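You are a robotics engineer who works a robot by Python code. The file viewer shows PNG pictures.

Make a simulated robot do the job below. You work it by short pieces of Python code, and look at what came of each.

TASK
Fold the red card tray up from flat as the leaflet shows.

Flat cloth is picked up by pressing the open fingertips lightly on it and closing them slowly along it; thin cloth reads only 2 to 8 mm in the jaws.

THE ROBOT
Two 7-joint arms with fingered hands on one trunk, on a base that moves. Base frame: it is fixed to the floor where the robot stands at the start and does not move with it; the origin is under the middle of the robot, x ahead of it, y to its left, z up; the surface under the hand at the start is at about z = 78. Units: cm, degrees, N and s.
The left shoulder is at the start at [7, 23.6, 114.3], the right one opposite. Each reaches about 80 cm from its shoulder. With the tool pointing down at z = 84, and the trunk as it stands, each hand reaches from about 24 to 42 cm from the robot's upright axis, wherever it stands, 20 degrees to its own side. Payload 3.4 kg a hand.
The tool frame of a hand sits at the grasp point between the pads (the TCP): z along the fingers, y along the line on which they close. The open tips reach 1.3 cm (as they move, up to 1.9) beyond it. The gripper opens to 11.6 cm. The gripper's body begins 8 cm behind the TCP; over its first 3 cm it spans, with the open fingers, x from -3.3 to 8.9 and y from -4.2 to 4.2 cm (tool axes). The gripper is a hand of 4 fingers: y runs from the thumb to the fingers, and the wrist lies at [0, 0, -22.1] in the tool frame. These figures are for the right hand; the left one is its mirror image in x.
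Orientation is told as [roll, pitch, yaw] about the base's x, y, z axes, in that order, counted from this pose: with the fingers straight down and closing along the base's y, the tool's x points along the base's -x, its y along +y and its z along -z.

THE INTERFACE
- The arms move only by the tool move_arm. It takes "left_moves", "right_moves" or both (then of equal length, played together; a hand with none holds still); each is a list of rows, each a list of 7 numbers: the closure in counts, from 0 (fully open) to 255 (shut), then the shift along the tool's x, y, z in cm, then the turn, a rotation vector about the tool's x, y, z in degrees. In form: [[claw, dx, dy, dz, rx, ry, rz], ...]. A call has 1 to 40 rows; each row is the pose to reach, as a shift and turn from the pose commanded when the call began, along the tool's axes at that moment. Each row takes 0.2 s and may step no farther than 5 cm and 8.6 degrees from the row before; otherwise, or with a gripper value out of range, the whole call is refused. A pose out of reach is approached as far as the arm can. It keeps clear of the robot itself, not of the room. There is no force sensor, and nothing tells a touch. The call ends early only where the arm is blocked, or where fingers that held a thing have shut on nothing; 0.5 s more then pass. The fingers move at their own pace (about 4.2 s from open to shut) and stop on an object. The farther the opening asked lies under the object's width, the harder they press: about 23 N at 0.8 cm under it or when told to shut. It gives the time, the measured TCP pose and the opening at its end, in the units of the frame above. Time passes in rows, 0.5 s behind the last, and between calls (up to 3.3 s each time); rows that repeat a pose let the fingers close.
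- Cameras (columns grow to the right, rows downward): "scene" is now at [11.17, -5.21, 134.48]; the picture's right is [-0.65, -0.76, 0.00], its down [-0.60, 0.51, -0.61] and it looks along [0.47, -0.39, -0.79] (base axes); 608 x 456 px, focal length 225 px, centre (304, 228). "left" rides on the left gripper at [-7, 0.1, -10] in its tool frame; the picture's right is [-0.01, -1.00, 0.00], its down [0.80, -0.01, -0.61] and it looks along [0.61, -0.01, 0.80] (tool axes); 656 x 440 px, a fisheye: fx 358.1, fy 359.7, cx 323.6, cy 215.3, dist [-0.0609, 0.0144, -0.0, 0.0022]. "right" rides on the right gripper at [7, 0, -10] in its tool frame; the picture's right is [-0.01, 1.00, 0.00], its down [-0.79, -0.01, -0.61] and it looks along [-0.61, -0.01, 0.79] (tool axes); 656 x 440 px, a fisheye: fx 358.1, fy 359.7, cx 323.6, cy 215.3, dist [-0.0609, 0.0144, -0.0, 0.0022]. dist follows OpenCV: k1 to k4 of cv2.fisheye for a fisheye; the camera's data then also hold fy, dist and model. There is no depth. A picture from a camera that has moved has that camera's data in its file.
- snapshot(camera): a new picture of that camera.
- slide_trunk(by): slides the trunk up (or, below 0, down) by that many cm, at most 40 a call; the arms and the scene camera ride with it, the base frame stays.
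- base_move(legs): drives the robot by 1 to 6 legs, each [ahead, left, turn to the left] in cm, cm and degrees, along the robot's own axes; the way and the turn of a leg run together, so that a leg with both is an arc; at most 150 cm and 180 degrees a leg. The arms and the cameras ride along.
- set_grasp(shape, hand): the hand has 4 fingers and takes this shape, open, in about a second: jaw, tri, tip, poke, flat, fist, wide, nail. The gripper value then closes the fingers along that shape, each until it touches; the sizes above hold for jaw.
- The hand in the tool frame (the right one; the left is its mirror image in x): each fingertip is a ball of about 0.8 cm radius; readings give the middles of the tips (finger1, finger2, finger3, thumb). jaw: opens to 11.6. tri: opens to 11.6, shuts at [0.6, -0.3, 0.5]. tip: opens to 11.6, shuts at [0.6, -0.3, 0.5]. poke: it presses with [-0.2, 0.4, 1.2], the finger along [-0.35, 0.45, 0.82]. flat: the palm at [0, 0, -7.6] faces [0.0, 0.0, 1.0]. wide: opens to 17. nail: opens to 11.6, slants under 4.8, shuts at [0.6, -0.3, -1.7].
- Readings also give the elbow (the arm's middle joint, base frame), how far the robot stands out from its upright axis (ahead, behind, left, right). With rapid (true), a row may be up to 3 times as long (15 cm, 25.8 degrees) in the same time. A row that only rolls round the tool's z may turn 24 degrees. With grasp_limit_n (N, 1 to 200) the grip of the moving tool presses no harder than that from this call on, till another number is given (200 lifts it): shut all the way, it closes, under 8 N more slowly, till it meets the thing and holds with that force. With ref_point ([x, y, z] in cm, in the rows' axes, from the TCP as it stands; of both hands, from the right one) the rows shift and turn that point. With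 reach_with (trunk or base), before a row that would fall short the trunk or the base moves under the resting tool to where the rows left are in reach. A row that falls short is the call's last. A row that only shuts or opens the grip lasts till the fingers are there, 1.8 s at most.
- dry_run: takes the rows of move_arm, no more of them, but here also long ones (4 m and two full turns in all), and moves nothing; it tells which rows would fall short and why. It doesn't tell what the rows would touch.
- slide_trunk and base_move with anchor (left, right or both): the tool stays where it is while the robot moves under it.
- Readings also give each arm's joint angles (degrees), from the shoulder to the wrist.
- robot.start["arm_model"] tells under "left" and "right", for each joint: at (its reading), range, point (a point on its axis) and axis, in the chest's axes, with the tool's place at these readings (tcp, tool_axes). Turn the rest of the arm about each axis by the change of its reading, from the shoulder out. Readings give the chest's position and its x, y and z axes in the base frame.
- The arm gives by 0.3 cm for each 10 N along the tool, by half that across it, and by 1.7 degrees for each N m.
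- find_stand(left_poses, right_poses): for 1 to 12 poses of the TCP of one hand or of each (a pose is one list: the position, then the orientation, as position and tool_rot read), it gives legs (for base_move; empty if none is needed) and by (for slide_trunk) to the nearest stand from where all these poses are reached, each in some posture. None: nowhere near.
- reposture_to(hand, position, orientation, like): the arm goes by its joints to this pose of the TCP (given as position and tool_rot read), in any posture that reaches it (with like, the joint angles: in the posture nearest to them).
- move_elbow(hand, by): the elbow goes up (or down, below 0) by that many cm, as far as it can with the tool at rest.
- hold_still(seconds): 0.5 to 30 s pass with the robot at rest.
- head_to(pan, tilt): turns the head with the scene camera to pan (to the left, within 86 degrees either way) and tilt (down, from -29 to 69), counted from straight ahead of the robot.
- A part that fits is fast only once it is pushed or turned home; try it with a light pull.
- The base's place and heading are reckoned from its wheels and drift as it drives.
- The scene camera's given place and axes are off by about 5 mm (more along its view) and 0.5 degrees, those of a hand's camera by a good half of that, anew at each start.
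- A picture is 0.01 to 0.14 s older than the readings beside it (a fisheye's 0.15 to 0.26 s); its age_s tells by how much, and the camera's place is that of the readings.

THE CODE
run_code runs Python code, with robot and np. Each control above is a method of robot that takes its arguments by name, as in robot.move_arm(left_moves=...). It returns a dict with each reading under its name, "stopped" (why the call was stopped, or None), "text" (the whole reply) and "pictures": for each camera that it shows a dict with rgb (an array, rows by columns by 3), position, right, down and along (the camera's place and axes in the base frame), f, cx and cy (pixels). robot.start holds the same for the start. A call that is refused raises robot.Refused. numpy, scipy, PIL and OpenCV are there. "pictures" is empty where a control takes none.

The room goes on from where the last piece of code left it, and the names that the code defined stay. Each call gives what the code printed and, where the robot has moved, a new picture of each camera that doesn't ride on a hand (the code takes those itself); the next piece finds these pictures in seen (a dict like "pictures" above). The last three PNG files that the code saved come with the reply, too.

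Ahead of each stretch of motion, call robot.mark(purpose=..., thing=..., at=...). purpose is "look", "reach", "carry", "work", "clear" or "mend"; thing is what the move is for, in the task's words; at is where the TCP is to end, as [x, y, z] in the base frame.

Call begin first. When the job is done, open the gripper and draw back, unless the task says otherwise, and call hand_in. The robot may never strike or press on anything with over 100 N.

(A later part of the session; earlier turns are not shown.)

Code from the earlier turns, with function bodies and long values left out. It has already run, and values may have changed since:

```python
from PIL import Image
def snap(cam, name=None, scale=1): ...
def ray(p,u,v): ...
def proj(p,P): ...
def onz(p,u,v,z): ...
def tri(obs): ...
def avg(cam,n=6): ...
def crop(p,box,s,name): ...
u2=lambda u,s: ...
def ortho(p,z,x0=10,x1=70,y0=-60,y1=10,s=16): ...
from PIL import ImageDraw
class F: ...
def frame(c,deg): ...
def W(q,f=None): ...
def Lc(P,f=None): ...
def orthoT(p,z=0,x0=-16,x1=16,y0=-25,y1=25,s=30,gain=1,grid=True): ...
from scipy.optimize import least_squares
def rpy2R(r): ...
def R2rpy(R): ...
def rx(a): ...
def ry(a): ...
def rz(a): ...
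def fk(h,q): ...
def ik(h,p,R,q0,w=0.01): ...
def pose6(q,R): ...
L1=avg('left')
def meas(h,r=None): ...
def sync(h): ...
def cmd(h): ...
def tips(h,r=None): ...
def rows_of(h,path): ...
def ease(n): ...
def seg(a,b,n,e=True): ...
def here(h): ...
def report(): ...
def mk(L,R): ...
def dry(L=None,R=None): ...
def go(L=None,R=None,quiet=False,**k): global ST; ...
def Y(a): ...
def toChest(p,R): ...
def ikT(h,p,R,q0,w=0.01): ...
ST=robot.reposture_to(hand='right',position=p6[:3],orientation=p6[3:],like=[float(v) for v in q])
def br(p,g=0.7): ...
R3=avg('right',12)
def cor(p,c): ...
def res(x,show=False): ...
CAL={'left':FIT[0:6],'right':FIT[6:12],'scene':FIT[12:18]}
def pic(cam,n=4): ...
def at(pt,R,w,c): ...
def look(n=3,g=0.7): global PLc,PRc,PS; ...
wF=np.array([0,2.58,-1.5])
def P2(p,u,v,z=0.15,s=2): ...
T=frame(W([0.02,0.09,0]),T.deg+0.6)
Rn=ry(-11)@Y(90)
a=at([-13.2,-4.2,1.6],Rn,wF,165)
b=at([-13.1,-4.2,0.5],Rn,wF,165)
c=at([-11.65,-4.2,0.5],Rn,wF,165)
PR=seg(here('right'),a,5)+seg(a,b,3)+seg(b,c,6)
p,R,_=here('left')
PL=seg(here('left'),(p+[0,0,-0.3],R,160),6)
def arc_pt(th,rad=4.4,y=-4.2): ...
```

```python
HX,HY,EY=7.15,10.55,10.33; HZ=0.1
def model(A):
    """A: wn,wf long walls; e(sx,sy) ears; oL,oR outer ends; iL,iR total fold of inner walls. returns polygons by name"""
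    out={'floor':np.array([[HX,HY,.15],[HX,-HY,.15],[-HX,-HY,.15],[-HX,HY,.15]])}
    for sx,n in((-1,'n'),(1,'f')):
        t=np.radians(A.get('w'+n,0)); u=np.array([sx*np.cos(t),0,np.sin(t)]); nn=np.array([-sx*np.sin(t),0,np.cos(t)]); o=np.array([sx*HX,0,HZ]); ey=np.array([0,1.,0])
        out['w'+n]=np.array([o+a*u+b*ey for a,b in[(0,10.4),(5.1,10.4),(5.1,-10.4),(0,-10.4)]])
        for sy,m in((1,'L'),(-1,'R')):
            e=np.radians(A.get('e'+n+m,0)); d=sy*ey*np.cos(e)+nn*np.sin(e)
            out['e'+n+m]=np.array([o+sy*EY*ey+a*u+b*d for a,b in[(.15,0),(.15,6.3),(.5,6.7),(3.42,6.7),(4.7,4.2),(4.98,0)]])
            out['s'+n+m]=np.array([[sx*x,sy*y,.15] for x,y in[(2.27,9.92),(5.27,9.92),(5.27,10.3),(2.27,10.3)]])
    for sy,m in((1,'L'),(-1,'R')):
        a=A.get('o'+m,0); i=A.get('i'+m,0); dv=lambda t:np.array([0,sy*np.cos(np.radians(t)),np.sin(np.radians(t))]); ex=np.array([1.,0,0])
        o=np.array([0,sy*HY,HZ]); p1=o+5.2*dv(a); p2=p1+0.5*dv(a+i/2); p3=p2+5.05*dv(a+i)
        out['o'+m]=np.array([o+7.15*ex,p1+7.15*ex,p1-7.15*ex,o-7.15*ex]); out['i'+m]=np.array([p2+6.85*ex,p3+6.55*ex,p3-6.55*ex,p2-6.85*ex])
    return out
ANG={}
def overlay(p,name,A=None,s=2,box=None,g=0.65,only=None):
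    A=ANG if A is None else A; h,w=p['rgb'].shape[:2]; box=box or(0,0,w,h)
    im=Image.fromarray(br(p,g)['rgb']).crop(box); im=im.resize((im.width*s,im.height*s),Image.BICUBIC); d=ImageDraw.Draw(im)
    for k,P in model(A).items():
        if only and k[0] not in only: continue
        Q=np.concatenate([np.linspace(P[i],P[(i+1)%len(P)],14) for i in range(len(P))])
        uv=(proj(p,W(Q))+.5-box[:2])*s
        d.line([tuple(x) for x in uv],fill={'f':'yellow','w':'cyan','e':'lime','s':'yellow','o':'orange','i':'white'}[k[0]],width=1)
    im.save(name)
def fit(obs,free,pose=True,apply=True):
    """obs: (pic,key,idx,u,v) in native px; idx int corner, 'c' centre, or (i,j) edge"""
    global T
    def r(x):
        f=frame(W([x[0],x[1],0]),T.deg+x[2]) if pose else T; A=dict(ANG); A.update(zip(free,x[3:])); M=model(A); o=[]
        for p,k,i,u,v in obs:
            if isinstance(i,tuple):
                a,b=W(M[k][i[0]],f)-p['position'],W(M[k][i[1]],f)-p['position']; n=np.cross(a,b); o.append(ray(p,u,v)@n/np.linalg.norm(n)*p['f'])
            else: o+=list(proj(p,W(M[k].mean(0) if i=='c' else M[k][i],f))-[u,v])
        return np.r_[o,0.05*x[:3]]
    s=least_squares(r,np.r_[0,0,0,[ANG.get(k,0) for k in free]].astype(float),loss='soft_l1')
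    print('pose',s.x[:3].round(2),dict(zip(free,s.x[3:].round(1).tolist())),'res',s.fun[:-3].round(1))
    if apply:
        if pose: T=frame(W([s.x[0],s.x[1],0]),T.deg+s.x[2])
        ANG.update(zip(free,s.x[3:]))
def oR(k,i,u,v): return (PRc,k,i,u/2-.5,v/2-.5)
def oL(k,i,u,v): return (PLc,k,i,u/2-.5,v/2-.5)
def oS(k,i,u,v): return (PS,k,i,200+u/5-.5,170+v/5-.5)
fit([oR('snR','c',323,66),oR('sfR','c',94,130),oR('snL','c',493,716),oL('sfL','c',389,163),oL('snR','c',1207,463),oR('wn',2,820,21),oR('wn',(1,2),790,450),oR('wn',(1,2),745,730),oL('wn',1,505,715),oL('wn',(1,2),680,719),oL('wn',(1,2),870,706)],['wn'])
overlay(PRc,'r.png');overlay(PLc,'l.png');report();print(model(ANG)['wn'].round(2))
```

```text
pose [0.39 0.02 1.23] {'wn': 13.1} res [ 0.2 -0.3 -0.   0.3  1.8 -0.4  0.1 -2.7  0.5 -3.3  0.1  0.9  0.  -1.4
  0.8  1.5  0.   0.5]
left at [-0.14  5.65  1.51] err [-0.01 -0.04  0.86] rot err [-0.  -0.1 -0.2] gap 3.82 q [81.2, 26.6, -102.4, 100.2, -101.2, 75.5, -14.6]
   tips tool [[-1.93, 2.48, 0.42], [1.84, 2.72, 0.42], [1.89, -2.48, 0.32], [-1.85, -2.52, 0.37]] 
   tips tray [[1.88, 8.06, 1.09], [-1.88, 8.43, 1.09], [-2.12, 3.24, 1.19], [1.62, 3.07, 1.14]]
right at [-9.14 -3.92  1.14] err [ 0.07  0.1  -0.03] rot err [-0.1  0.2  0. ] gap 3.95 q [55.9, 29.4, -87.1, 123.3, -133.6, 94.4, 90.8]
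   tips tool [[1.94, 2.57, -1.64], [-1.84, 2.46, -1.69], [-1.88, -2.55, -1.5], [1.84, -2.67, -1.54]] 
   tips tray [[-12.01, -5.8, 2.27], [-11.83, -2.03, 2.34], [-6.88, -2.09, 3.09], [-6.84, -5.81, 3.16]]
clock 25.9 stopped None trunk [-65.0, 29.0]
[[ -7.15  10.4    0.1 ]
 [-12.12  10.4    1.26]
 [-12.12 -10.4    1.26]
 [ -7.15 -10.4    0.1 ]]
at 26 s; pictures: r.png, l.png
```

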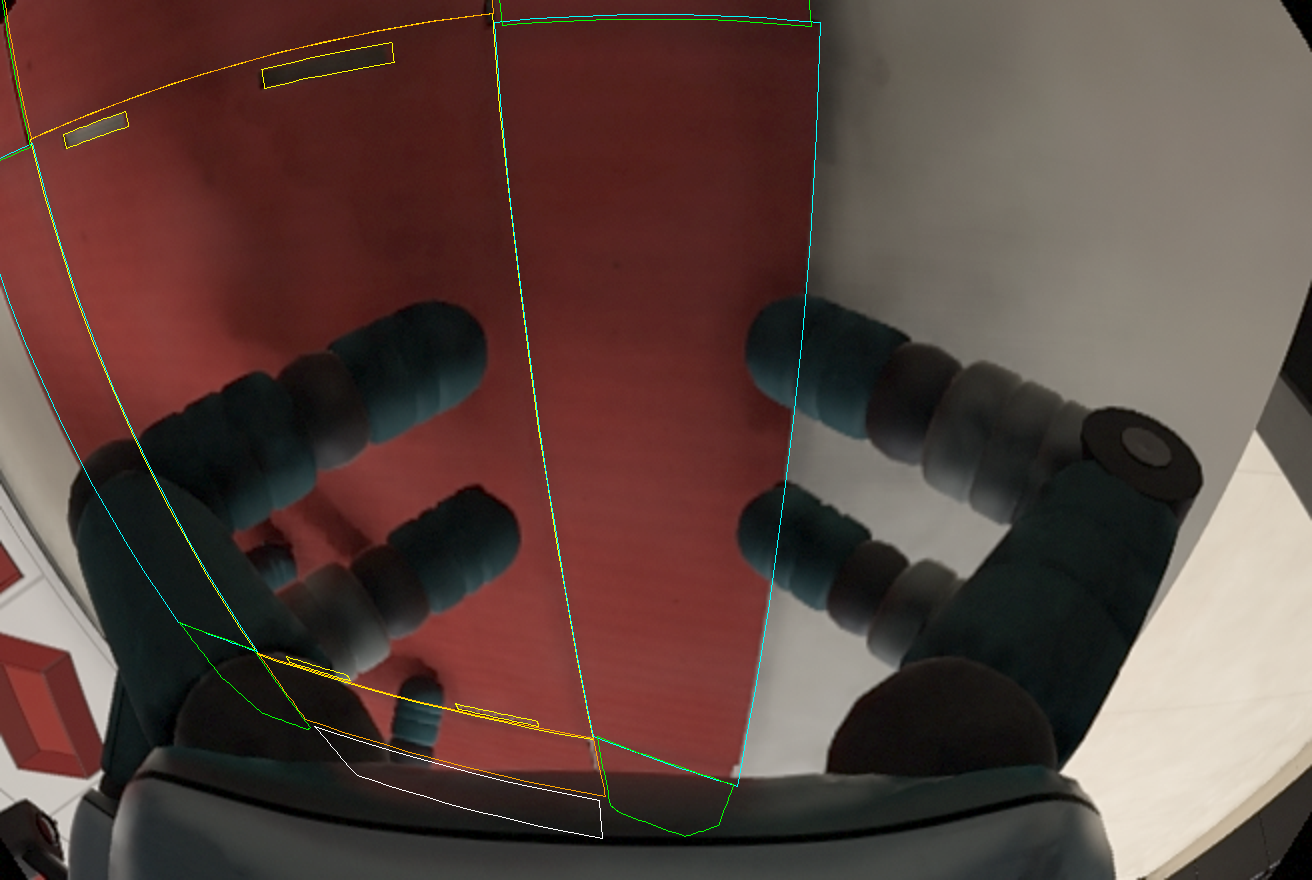

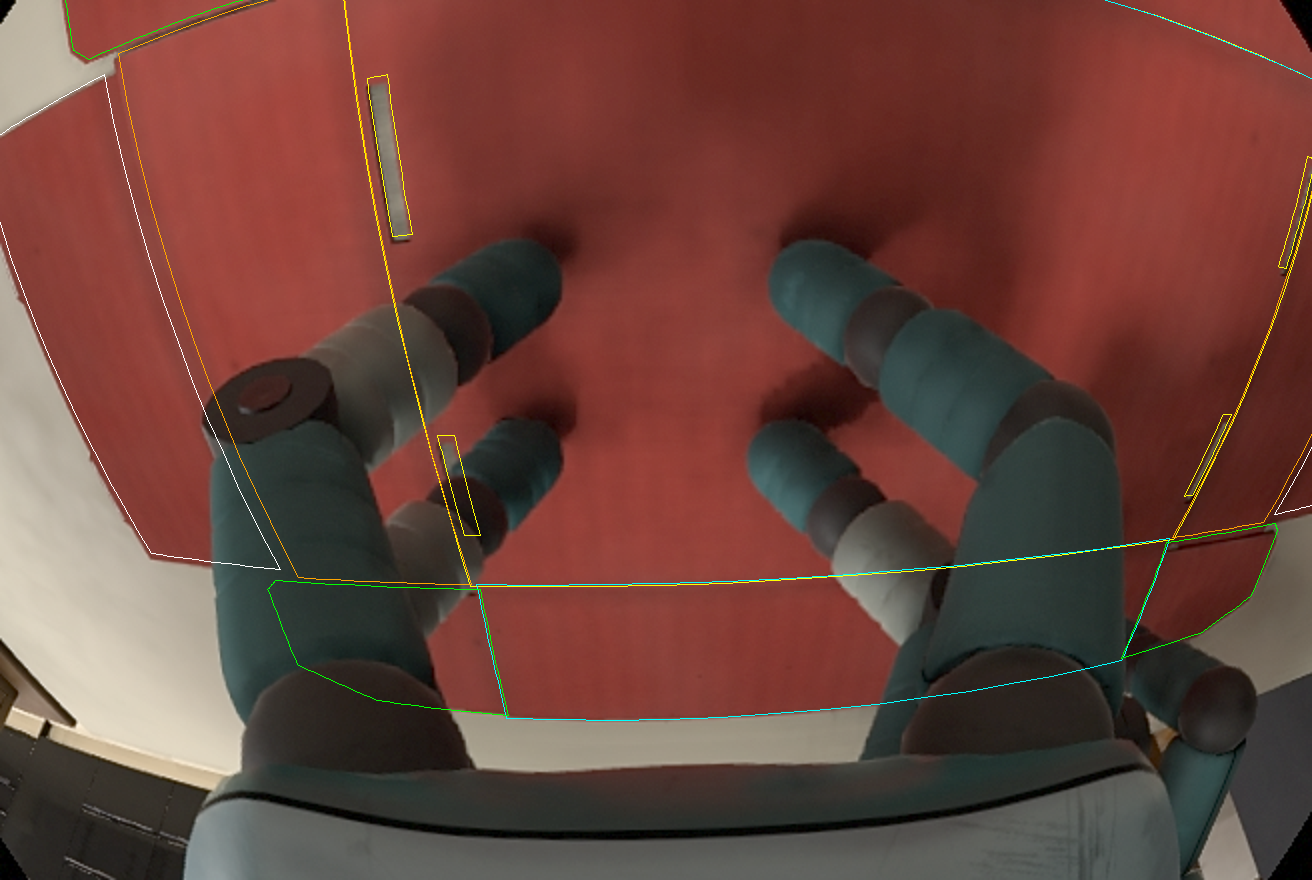

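```python
def wp(h,w): p,R=cmd(h); return p+R@w
print(wp('right',wF))
def arc_pt(th,rad=4.9,y=-4.2,sx=-1): 
    t=np.radians(th); return [sx*(7.15+rad*np.cos(t)+0.05),y,0.1+rad*np.sin(t)+0.87]
print(arc_pt(14,4.95))
ths=[17,21,26,32,38,44,50,56,61,65]
PR=[at(arc_pt(t,4.85,-4.0-0.07*i),ry(-11+0.6*i)@Y(90),wF,165) for i,t in enumerate(ths)]
p,R,_=here('left'); PL=seg(here('left'),(p+[0,0,0.3],R,160),10)
go(PL,PR); look()
```

```text
[-12.02649547  -3.96503425   2.14644951]
[np.float64(-12.002963845066184), -4.2, np.float64(2.1675133832183553)]
left at [-0.15  5.65  1.54] err [-0.02 -0.04  0.59] rot err [-0.1 -0.1 -0.2] gap 3.9 q [81.2, 26.8, -102.3, 100.5, -101.2, 75.5, -14.5]
   tips tool [[-1.92, 2.65, 0.37], [1.84, 2.72, 0.42], [1.88, -2.56, 0.32], [-1.97, -2.6, 0.43]] 
   tips tray [[1.86, 8.23, 1.17], [-1.89, 8.43, 1.11], [-2.12, 3.15, 1.22], [1.73, 2.98, 1.12]]
right at [-6.66 -4.66  4.04] err [-0.13 -0.03 -0.08] rot err [0.2 0.  0.1] gap 4.08 q [59.4, 29.9, -80.6, 118.7, -121.8, 95.7, 82.7]
   tips tool [[1.94, 2.57, -1.64], [-1.92, 2.61, -1.52], [-1.88, -2.55, -1.5], [1.84, -2.67, -1.54]] 
   tips tray [[-9.38, -6.61, 5.41], [-9.41, -2.75, 5.3], [-4.27, -2.78, 5.79], [-4.15, -6.5, 5.83]]
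clock 28.5 stopped None trunk [-65.0, 29.0]
at 29 s; pictures: scene, r.png, l.png, s.png
```

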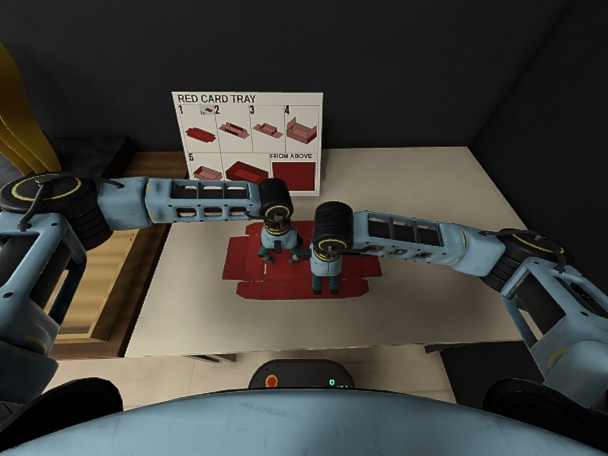

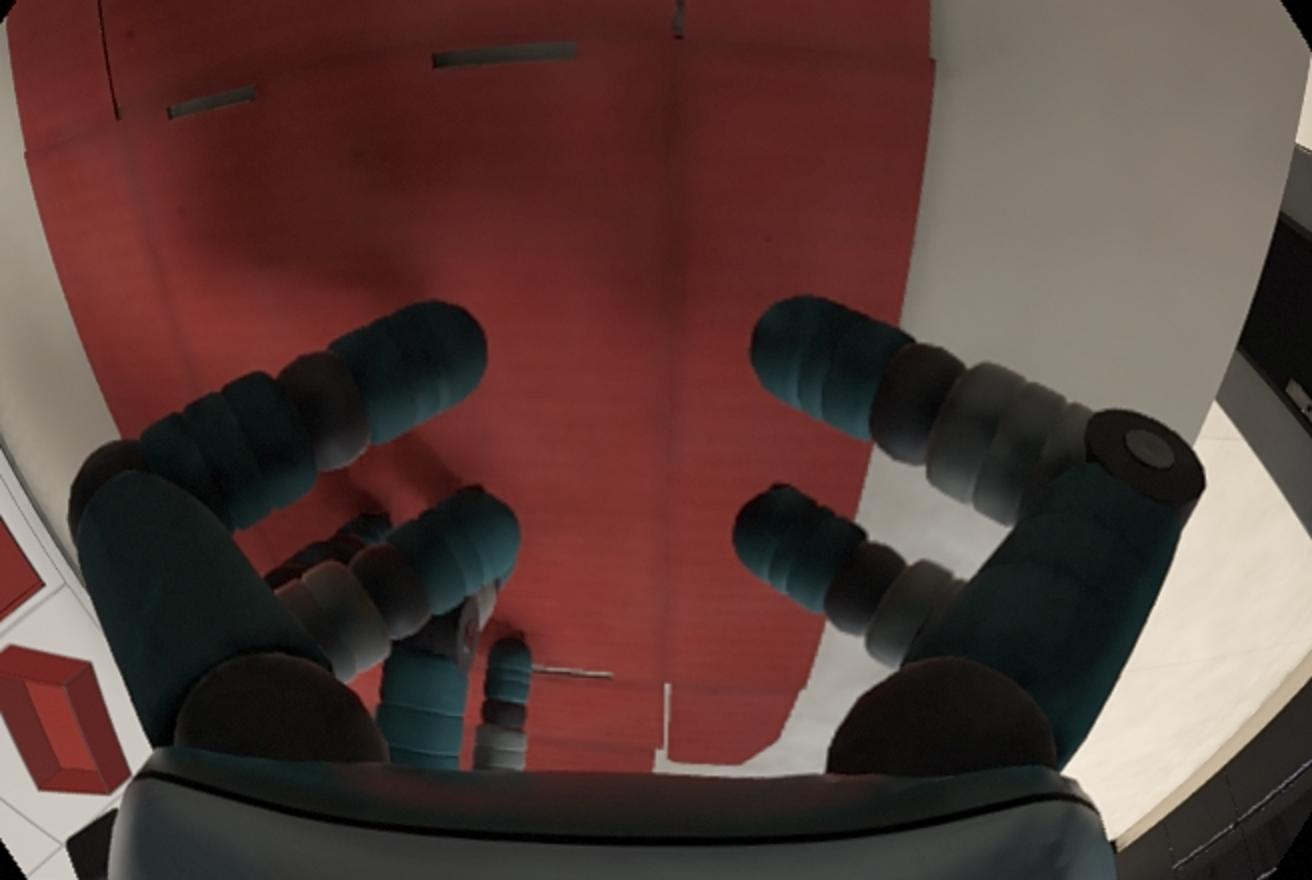

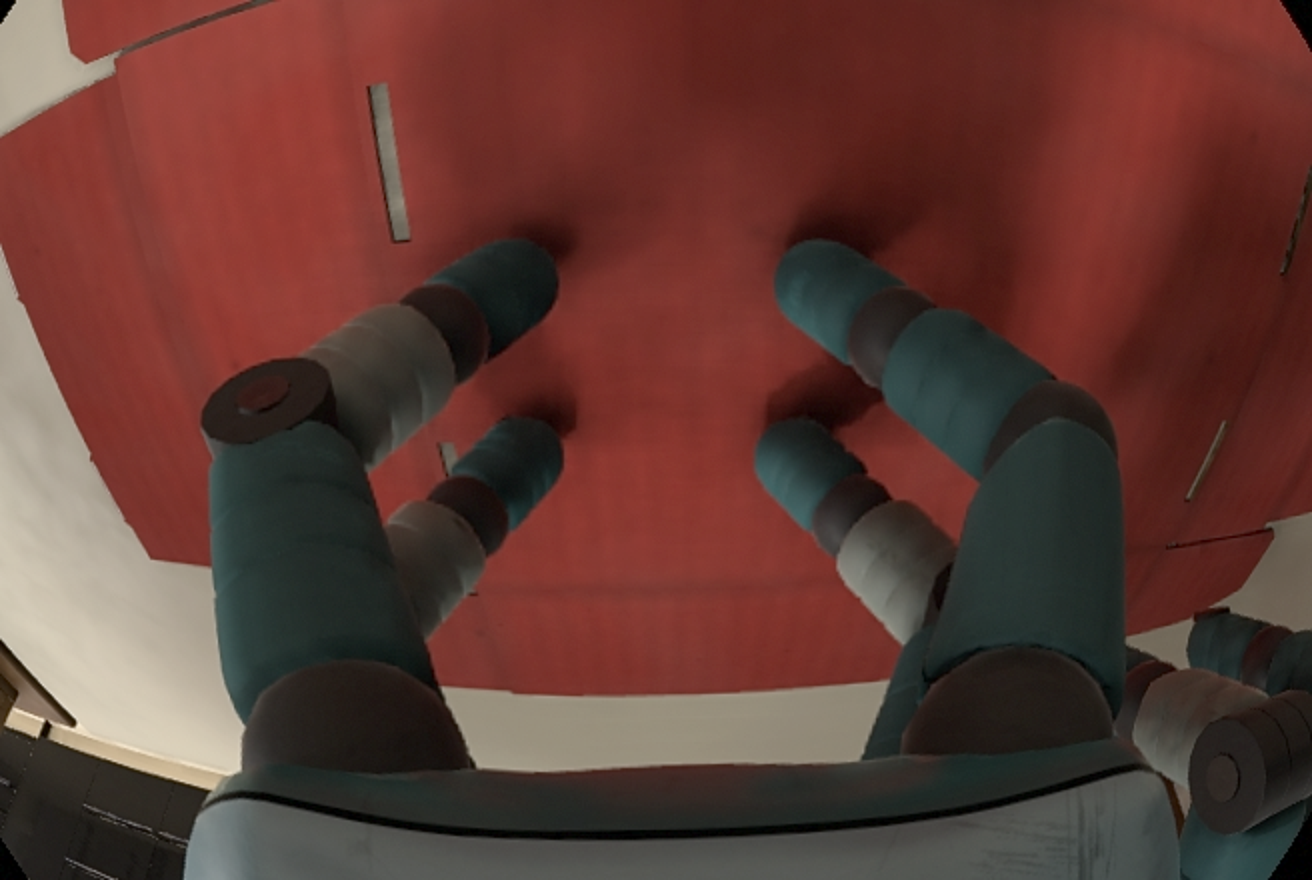

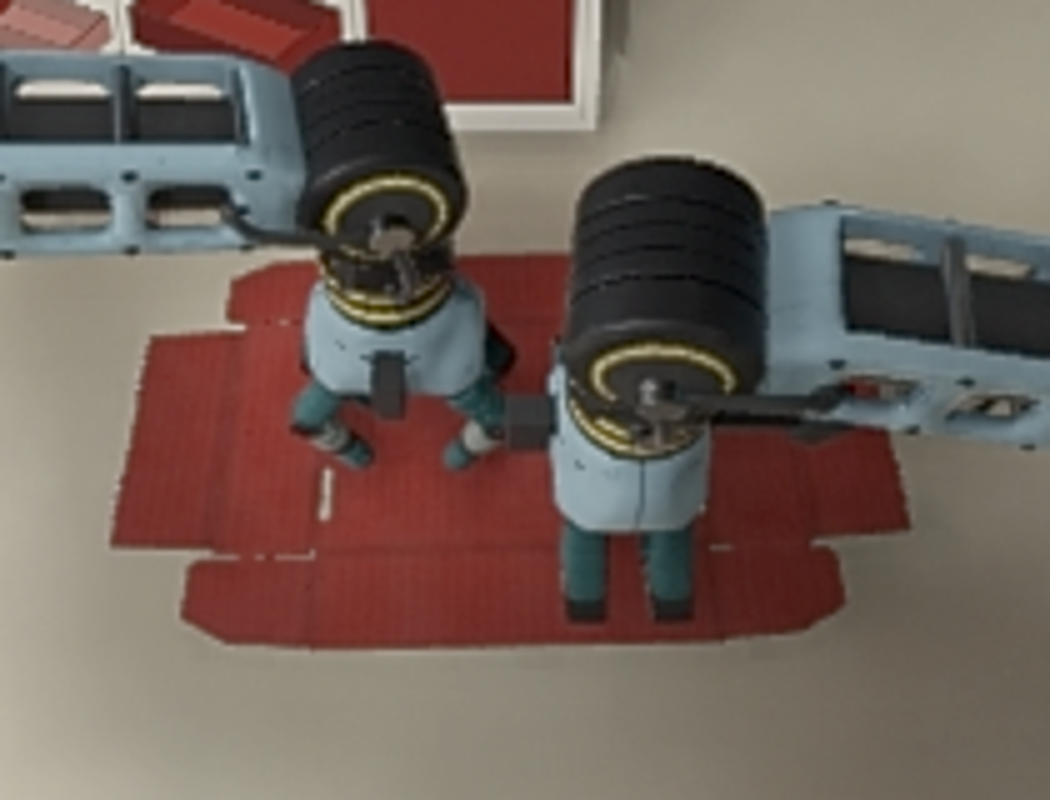

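```python
PLc=pic('left',16)
crop(br(PLc,.55),(556,285,656,375),12,'a.png')
print(proj(PLc,W(tips('right'))), Lc(PLc['position']))
fit([oR('snR','c',505,55),oR('sfR','c',211,103),oR('snL','c',572,672),oR('wn',2,935,59),oR('wf',2,24,153),oR('wn',1,807,686),oL('wn',1,510,692),oL('wn',(1,2),680,695)],['wn'],apply=False)
```

```text
[[556.41270211 370.32110032]
 [497.9735319  383.51470474]
 [544.8170514  335.79391547]
 [606.45946895 319.17233649]] [ 6.61096017  5.63267366 11.73324013]
pose [-0.06 -0.09  0.01] {'wn': 0.8} res [-0.6 -0.2 -1.6  0.1  0.8  1.3  2.8  0.8 -0.8 -0.2  0.3  2.7  2.4 -0.5
  2.1]
at 29 s; pictures: a.png
```

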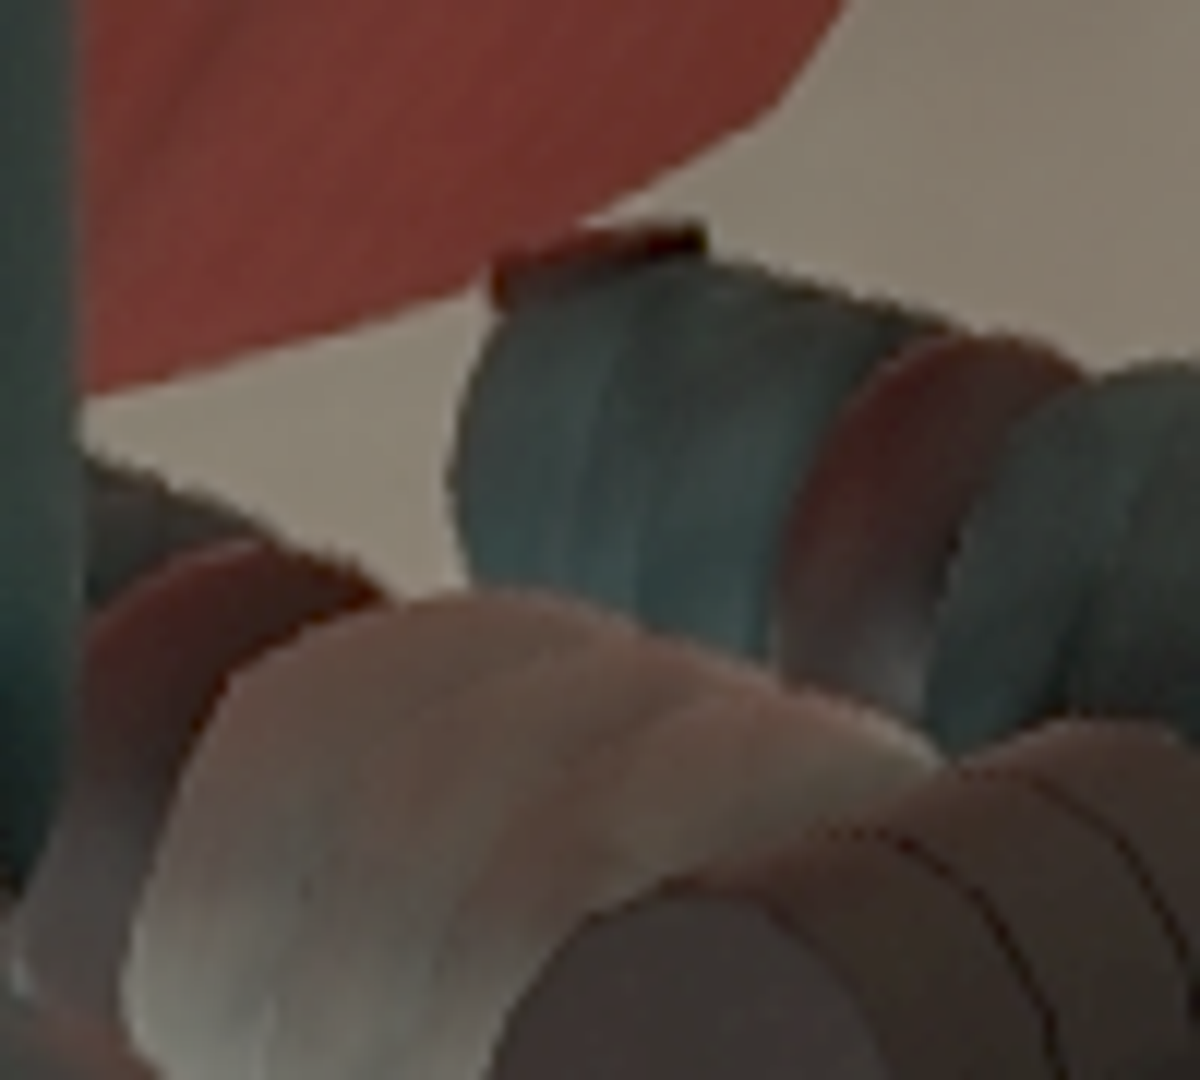

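```python
T=frame(W([-0.06,-0.07,0]),T.deg); ANG['wn']=0
wNF=np.array([0,2.52,-0.55]); wNT=np.array([0,-2.54,-0.57])
def nail_long(sx,th,pre,phi,y=-7.3,dz=0,c=165):
    t=np.radians(th); r=5.1-pre
    return at([sx*(HX+r*np.cos(t)),y,0.02+r*np.sin(t)+dz],ry(sx*phi)@Y(90),wNF if sx<0 else wNT,c)
LIFT=[(0,.6,12),(5,.65,15),(11,.7,19),(18,.75,23),(26,.75,26),(35,.7,28),(44,.65,28),(53,.55,27),(62,.5,25),(70,.45,23),(75,.4,22)]
a=nail_long(-1,0,-1.0,12,dz=0.8); b=nail_long(-1,0,-0.8,12,dz=-0.4); c=nail_long(-1,0,0.55,12,dz=-0.4)
PR1=seg(here('right'),a,10)+seg(a,b,4)
PR2=seg(b,c,5)+[nail_long(-1,*k) for k in LIFT]
h0=here('left'); h1=(np.array([0,5.2,2.3]),Y(0),130); h2=(np.array([0,3.6,2.2]),Y(0),35); h3=(np.array([0,3.6,0.65]),Y(0),35)
PL1=seg(h0,(h1[0],h1[1],160),2)+[(p,R,35) for p,R,_ in seg(h1,h2,9)]+seg(h2,h3,3)
dry(PL1,PR1+PR2)
```

```text
every row is in reach
left fingertips at the last pose, as now bent (base frame): [[54.2, -25.3, 78.2], [50.7, -24.0, 78.2], [48.9, -28.9, 78.3], [52.4, -30.2, 78.3]]
right fingertips at the last pose, as now bent (base frame): [[39.0, -36.3, 83.5], [40.3, -32.7, 83.4], [44.8, -34.3, 85.4], [43.6, -37.9, 85.5]]
at 29 s; pictures: scene
```

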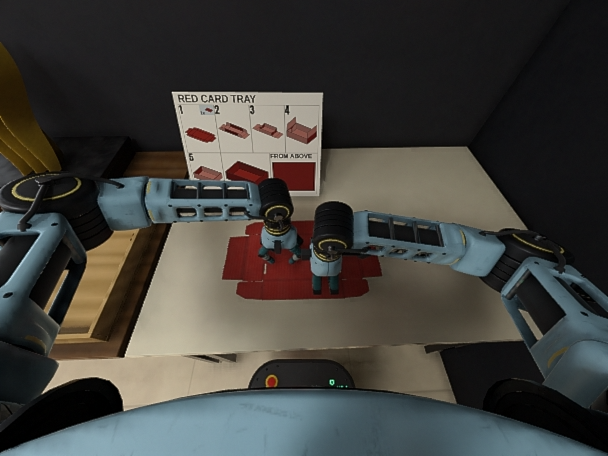

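```python
PL1=seg(h0,(h1[0],h1[1],160),2)+[(p,R,35) for p,R,_ in seg(h1,h2,10)]+seg(h2,h3,3)
PR1=seg(here('right'),a,11)+seg(a,b,4)
robot.mark(purpose='mend',thing='near long wall of the red card tray',at=[float(v) for v in W(b[0])])
go(PL1,PR1); look(); overlay(PRc,'r.png',only='ws'); overlay(PLc,'l.png',only='ws')
```

```text
left at [-0.22  3.51  1.29] err [-0.22 -0.09  0.64] rot err [-0.2 -0.1 -0.1] gap 9.92 q [80.5, 22.6, -101.7, 97.2, -101.2, 75.8, -11.7]
   tips tool [[-1.9, 5.79, 0.41], [1.97, 5.85, 0.42], [1.87, -5.79, 0.38], [-1.88, -5.8, 0.49]] 
   tips tray [[1.69, 9.3, 0.86], [-2.18, 9.37, 0.85], [-2.1, -2.27, 0.93], [1.65, -2.29, 0.82]]
right at [-10.6   -7.3   -0.16] err [-0.13 -0.    0.23] rot err [-0.   0.1  0.2] gap 3.99 q [54.7, 37.7, -90.2, 129.3, -137.4, 90.7, 89.4]
   tips tool [[1.94, 2.57, -1.64], [-1.88, 2.53, -1.56], [-1.88, -2.55, -1.5], [1.84, -2.67, -1.54]] 
   tips tray [[-13.44, -9.25, 0.91], [-13.4, -5.43, 0.84], [-8.42, -5.42, 1.83], [-8.3, -9.14, 1.9]]
clock 32.2 stopped None trunk [-65.0, 29.0]
at 32 s; pictures: scene, s.png, r.png, l.png
```

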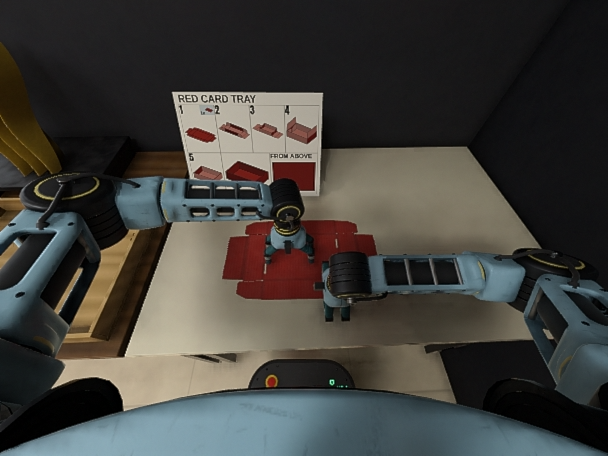

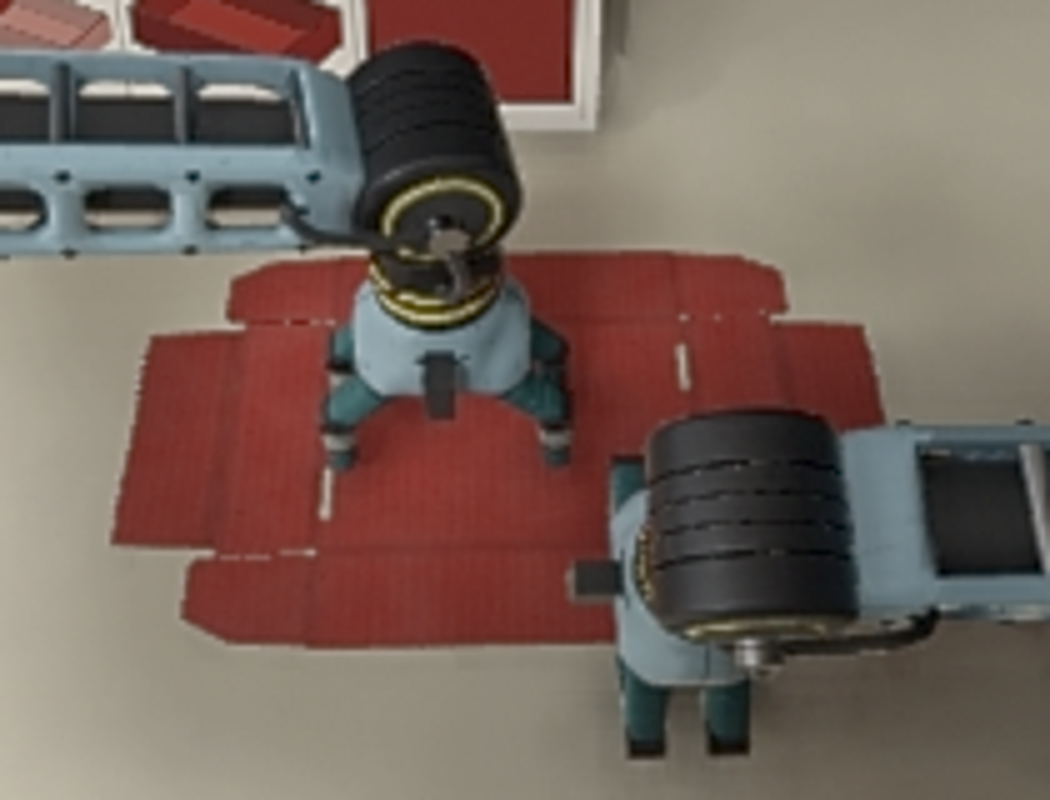

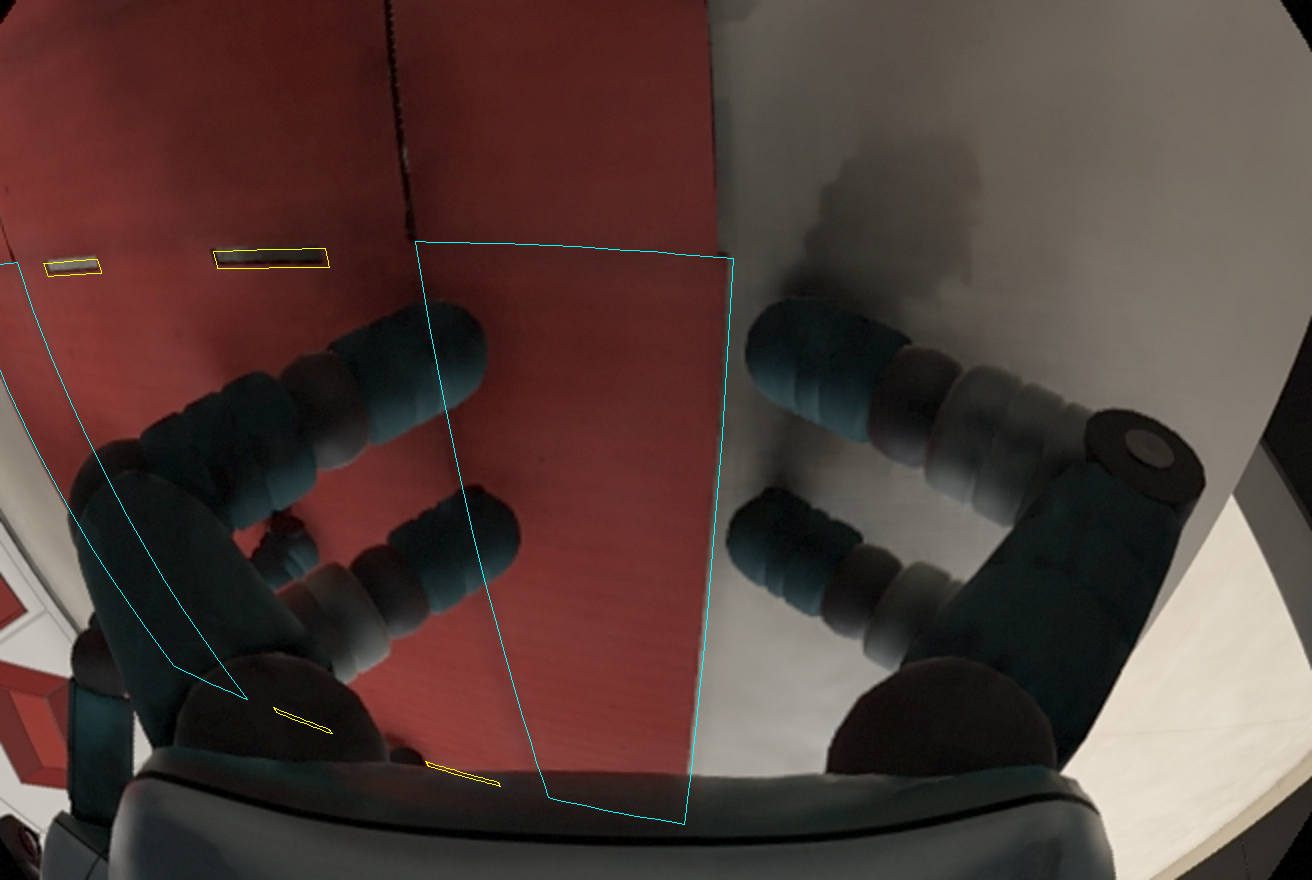

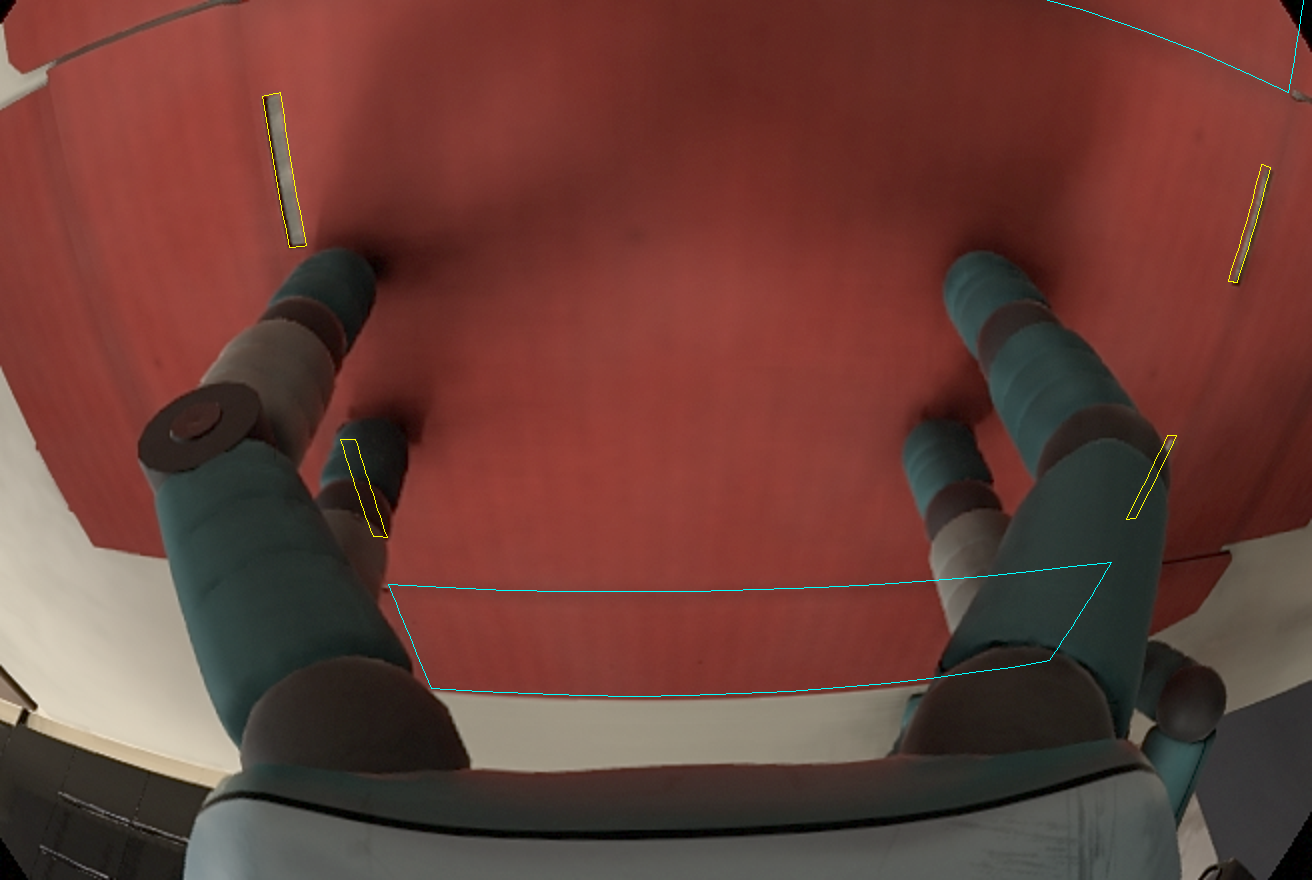

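```python
robot.mark(purpose='work',thing='near long wall of the red card tray',at=[float(v) for v in W(nail_long(-1,75,.4,22)[0])])
c=nail_long(-1,0,0.62,12,dz=-0.42)
LIFT=[(0,.68,12),(5,.72,15),(11,.76,19),(18,.8,23),(26,.8,26),(35,.75,28),(44,.7,28)]
go(None,seg(here('right'),c,5)+[nail_long(-1,*k) for k in LIFT]); look(2)
ANG['wn']=44; overlay(PRc,'r.png',only='ws'); overlay(PLc,'l.png',only='ws')
```

```text
left at [-0.04  3.6   1.36] err [-0.04  0.    0.71] rot err [ 0.1 -0.3  0.1] gap 9.99 q [80.6, 22.5, -101.8, 97.2, -101.3, 76.0, -11.3]
   tips tool [[-1.89, 5.91, 0.5], [1.9, 5.76, 0.42], [1.93, -5.91, 0.39], [-1.76, -5.8, 0.45]] 
   tips tray [[1.84, 9.51, 0.88], [-1.95, 9.36, 0.94], [-1.96, -2.31, 0.95], [1.73, -2.2, 0.91]]
right at [-7.82 -7.3   3.8 ] err [ 0.02 -0.    0.03] rot err [0.2 0.1 0.1] gap 4.1 q [56.9, 38.0, -92.6, 136.3, -152.5, 95.6, 94.3]
   tips tool [[1.9, 2.75, -1.48], [-1.93, 2.78, -1.5], [-1.88, -2.55, -1.5], [1.84, -2.67, -1.54]] 
   tips tray [[-10.93, -9.21, 3.81], [-10.98, -5.38, 3.83], [-6.27, -5.43, 6.33], [-6.17, -9.15, 6.4]]
clock 35.1 stopped None trunk [-65.0, 29.0]
at 35 s; pictures: scene, s.png, r.png, l.png
```

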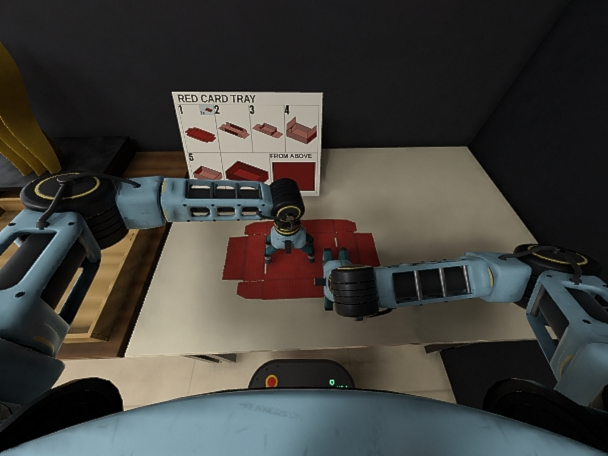

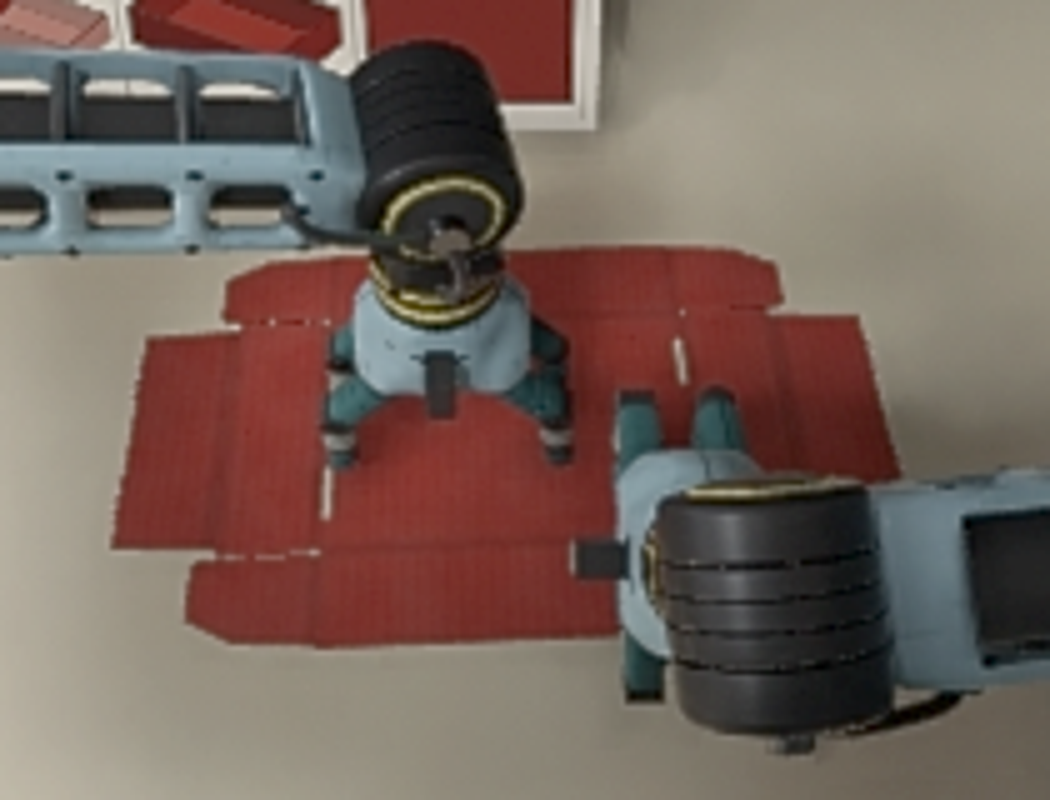

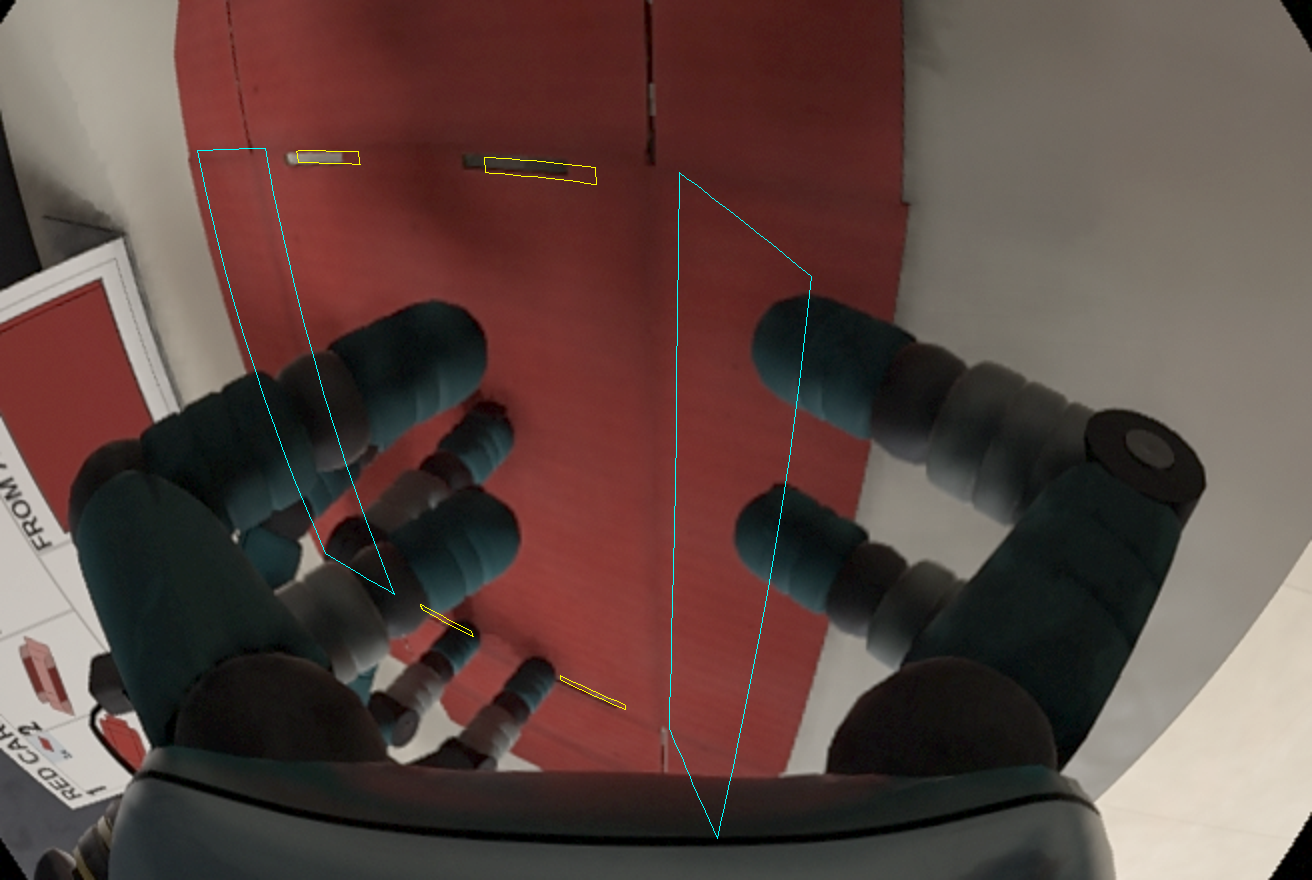

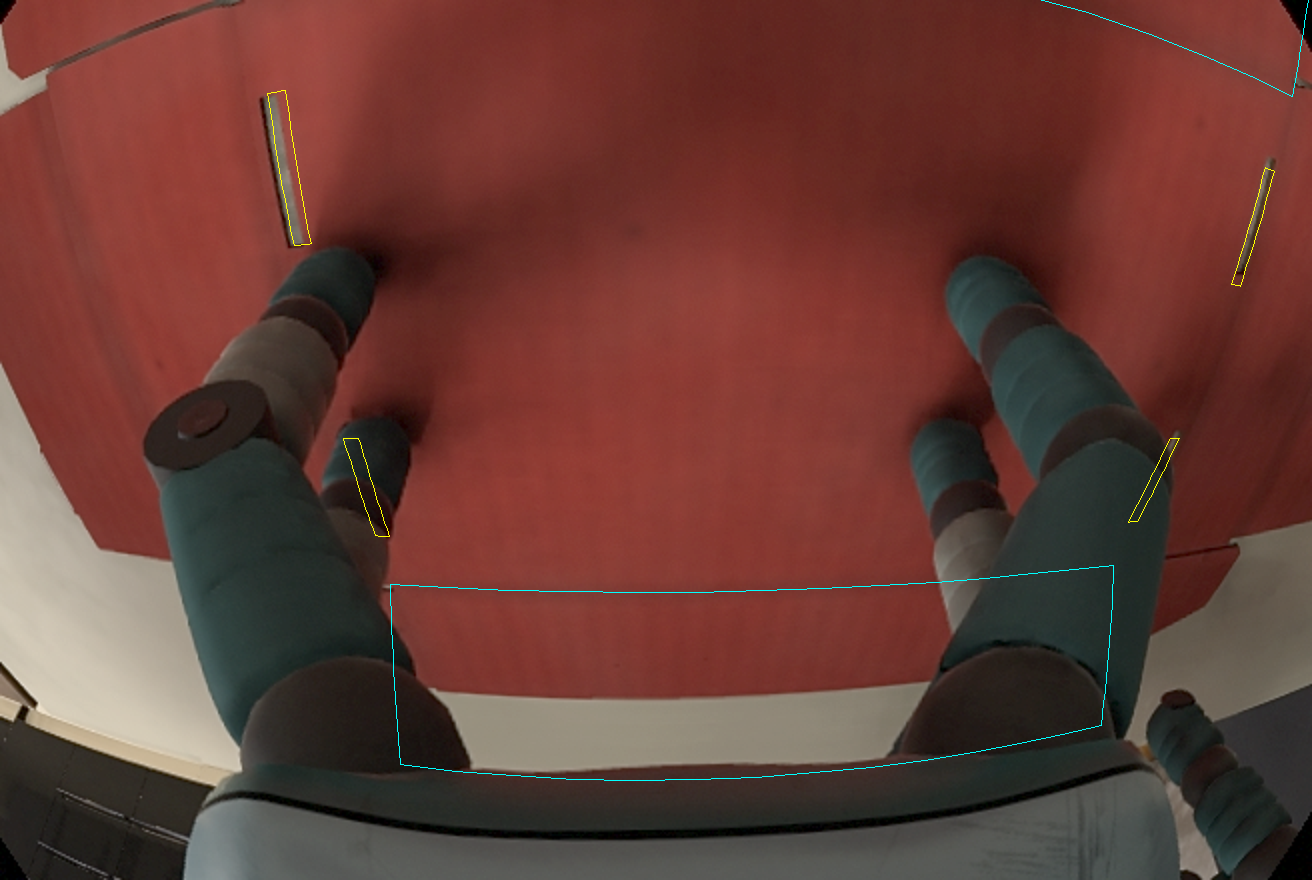

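```python
PLc=pic('left',16)
crop(br(PLc,.55),(560,330,640,400),14,'a.png')
print(proj(PLc,W(tips('right'))), Lc(PLc['position']))
ANG['wn']=0
fit([oR('snR','c',514,164),oR('sfR','c',314,158),oR('wn',2,910,203),oR('wf',2,189,158),oR('wn',(1,2),782,770),oL('sfL','c',282,172),oL('sfR','c',1255,217),oL('wn',(1,2),680,698),oL('wn',(1,2),900,686),oL('wn',(1,2),450,692)],['wn'])
```

```text
[[535.62393632 368.93939048]
 [482.73741275 380.25637751]
 [532.5391448  378.94212457]
 [590.63230661 363.30940553]] [ 6.68322408  3.76108856 11.53345476]
pose [0.29 0.   1.47] {'wn': 2.2} res [ 1.6 -0.2  1.1  1.1 -0.   0.2  1.9  0.5 -4.2  1.  -1.3  1.2 -5.3 -0.2
  1.7 -0.9]
at 35 s; pictures: a.png
```

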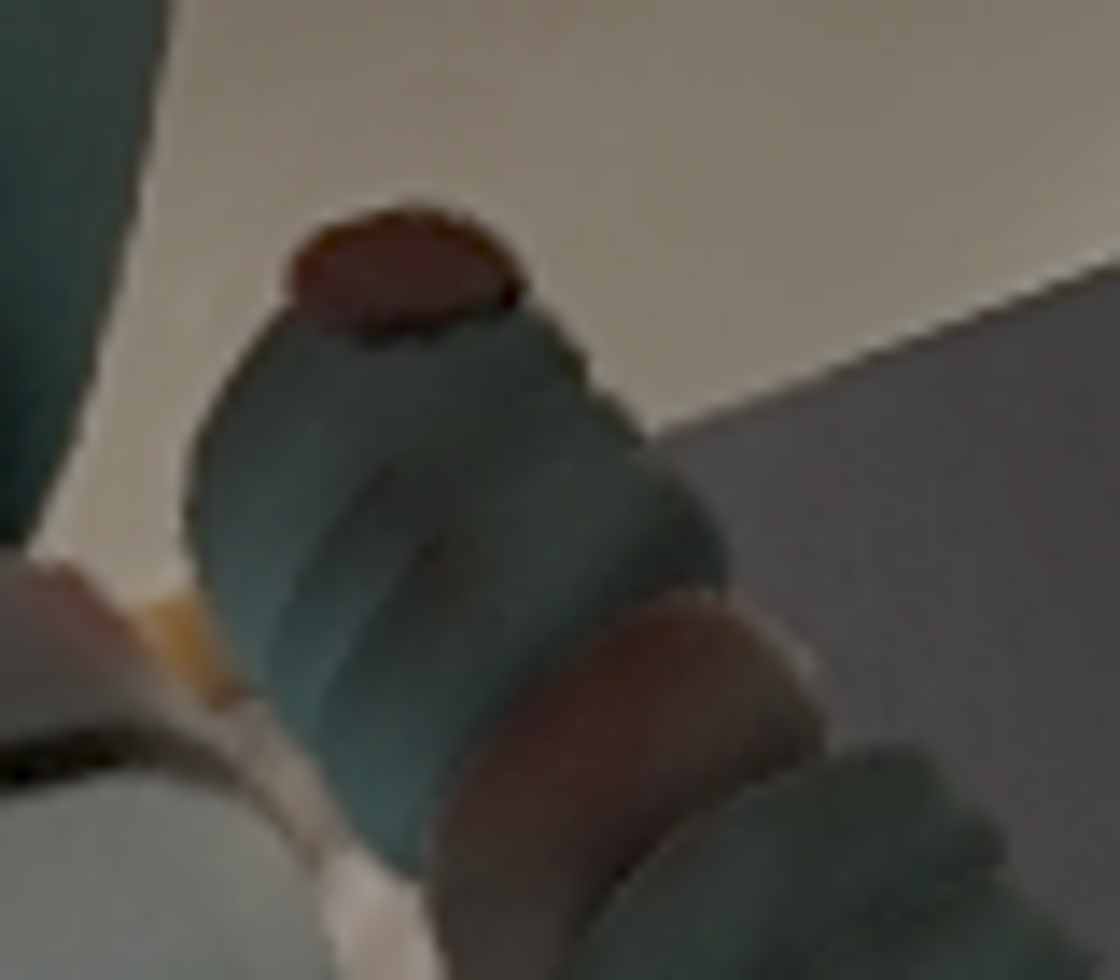

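```python
PS=pic('scene',6)
orthoT(br(PS),0,x0=-30,x1=16,y0=-30,y1=30,s=24).save('a.png')
for nm,p,c,pts in (('R3',R3,'right',[(1091,30),(1082,130),(1060,260),(1032,370),(970,570)]),('L1',L1,'left',[(400,463),(530,461),(690,456),(900,450)])):
    print(nm,[P2(cor(p,CAL[c]),u,v,0).tolist() for u,v in pts])
print(T.c,T.deg,Lc(ST['chest position']))
```

```text
R3 [[-23.5, -9.74, 0.0], [-23.51, -7.21, 0.0], [-23.46, -3.72, 0.0], [-23.35, -0.4, 0.0], [-23.38, 7.68, 0.0]]
L1 [[-23.0, 13.31, 0.0], [-23.19, 3.28, 0.0], [-23.27, -8.1, 0.0], [-23.57, -23.67, 0.0]]
[ 50.69678917 -30.6954978   78.        ] -18.337023558956275 [-42.78696111   2.18543908  36.24      ]
at 35 s; pictures: a.png
```

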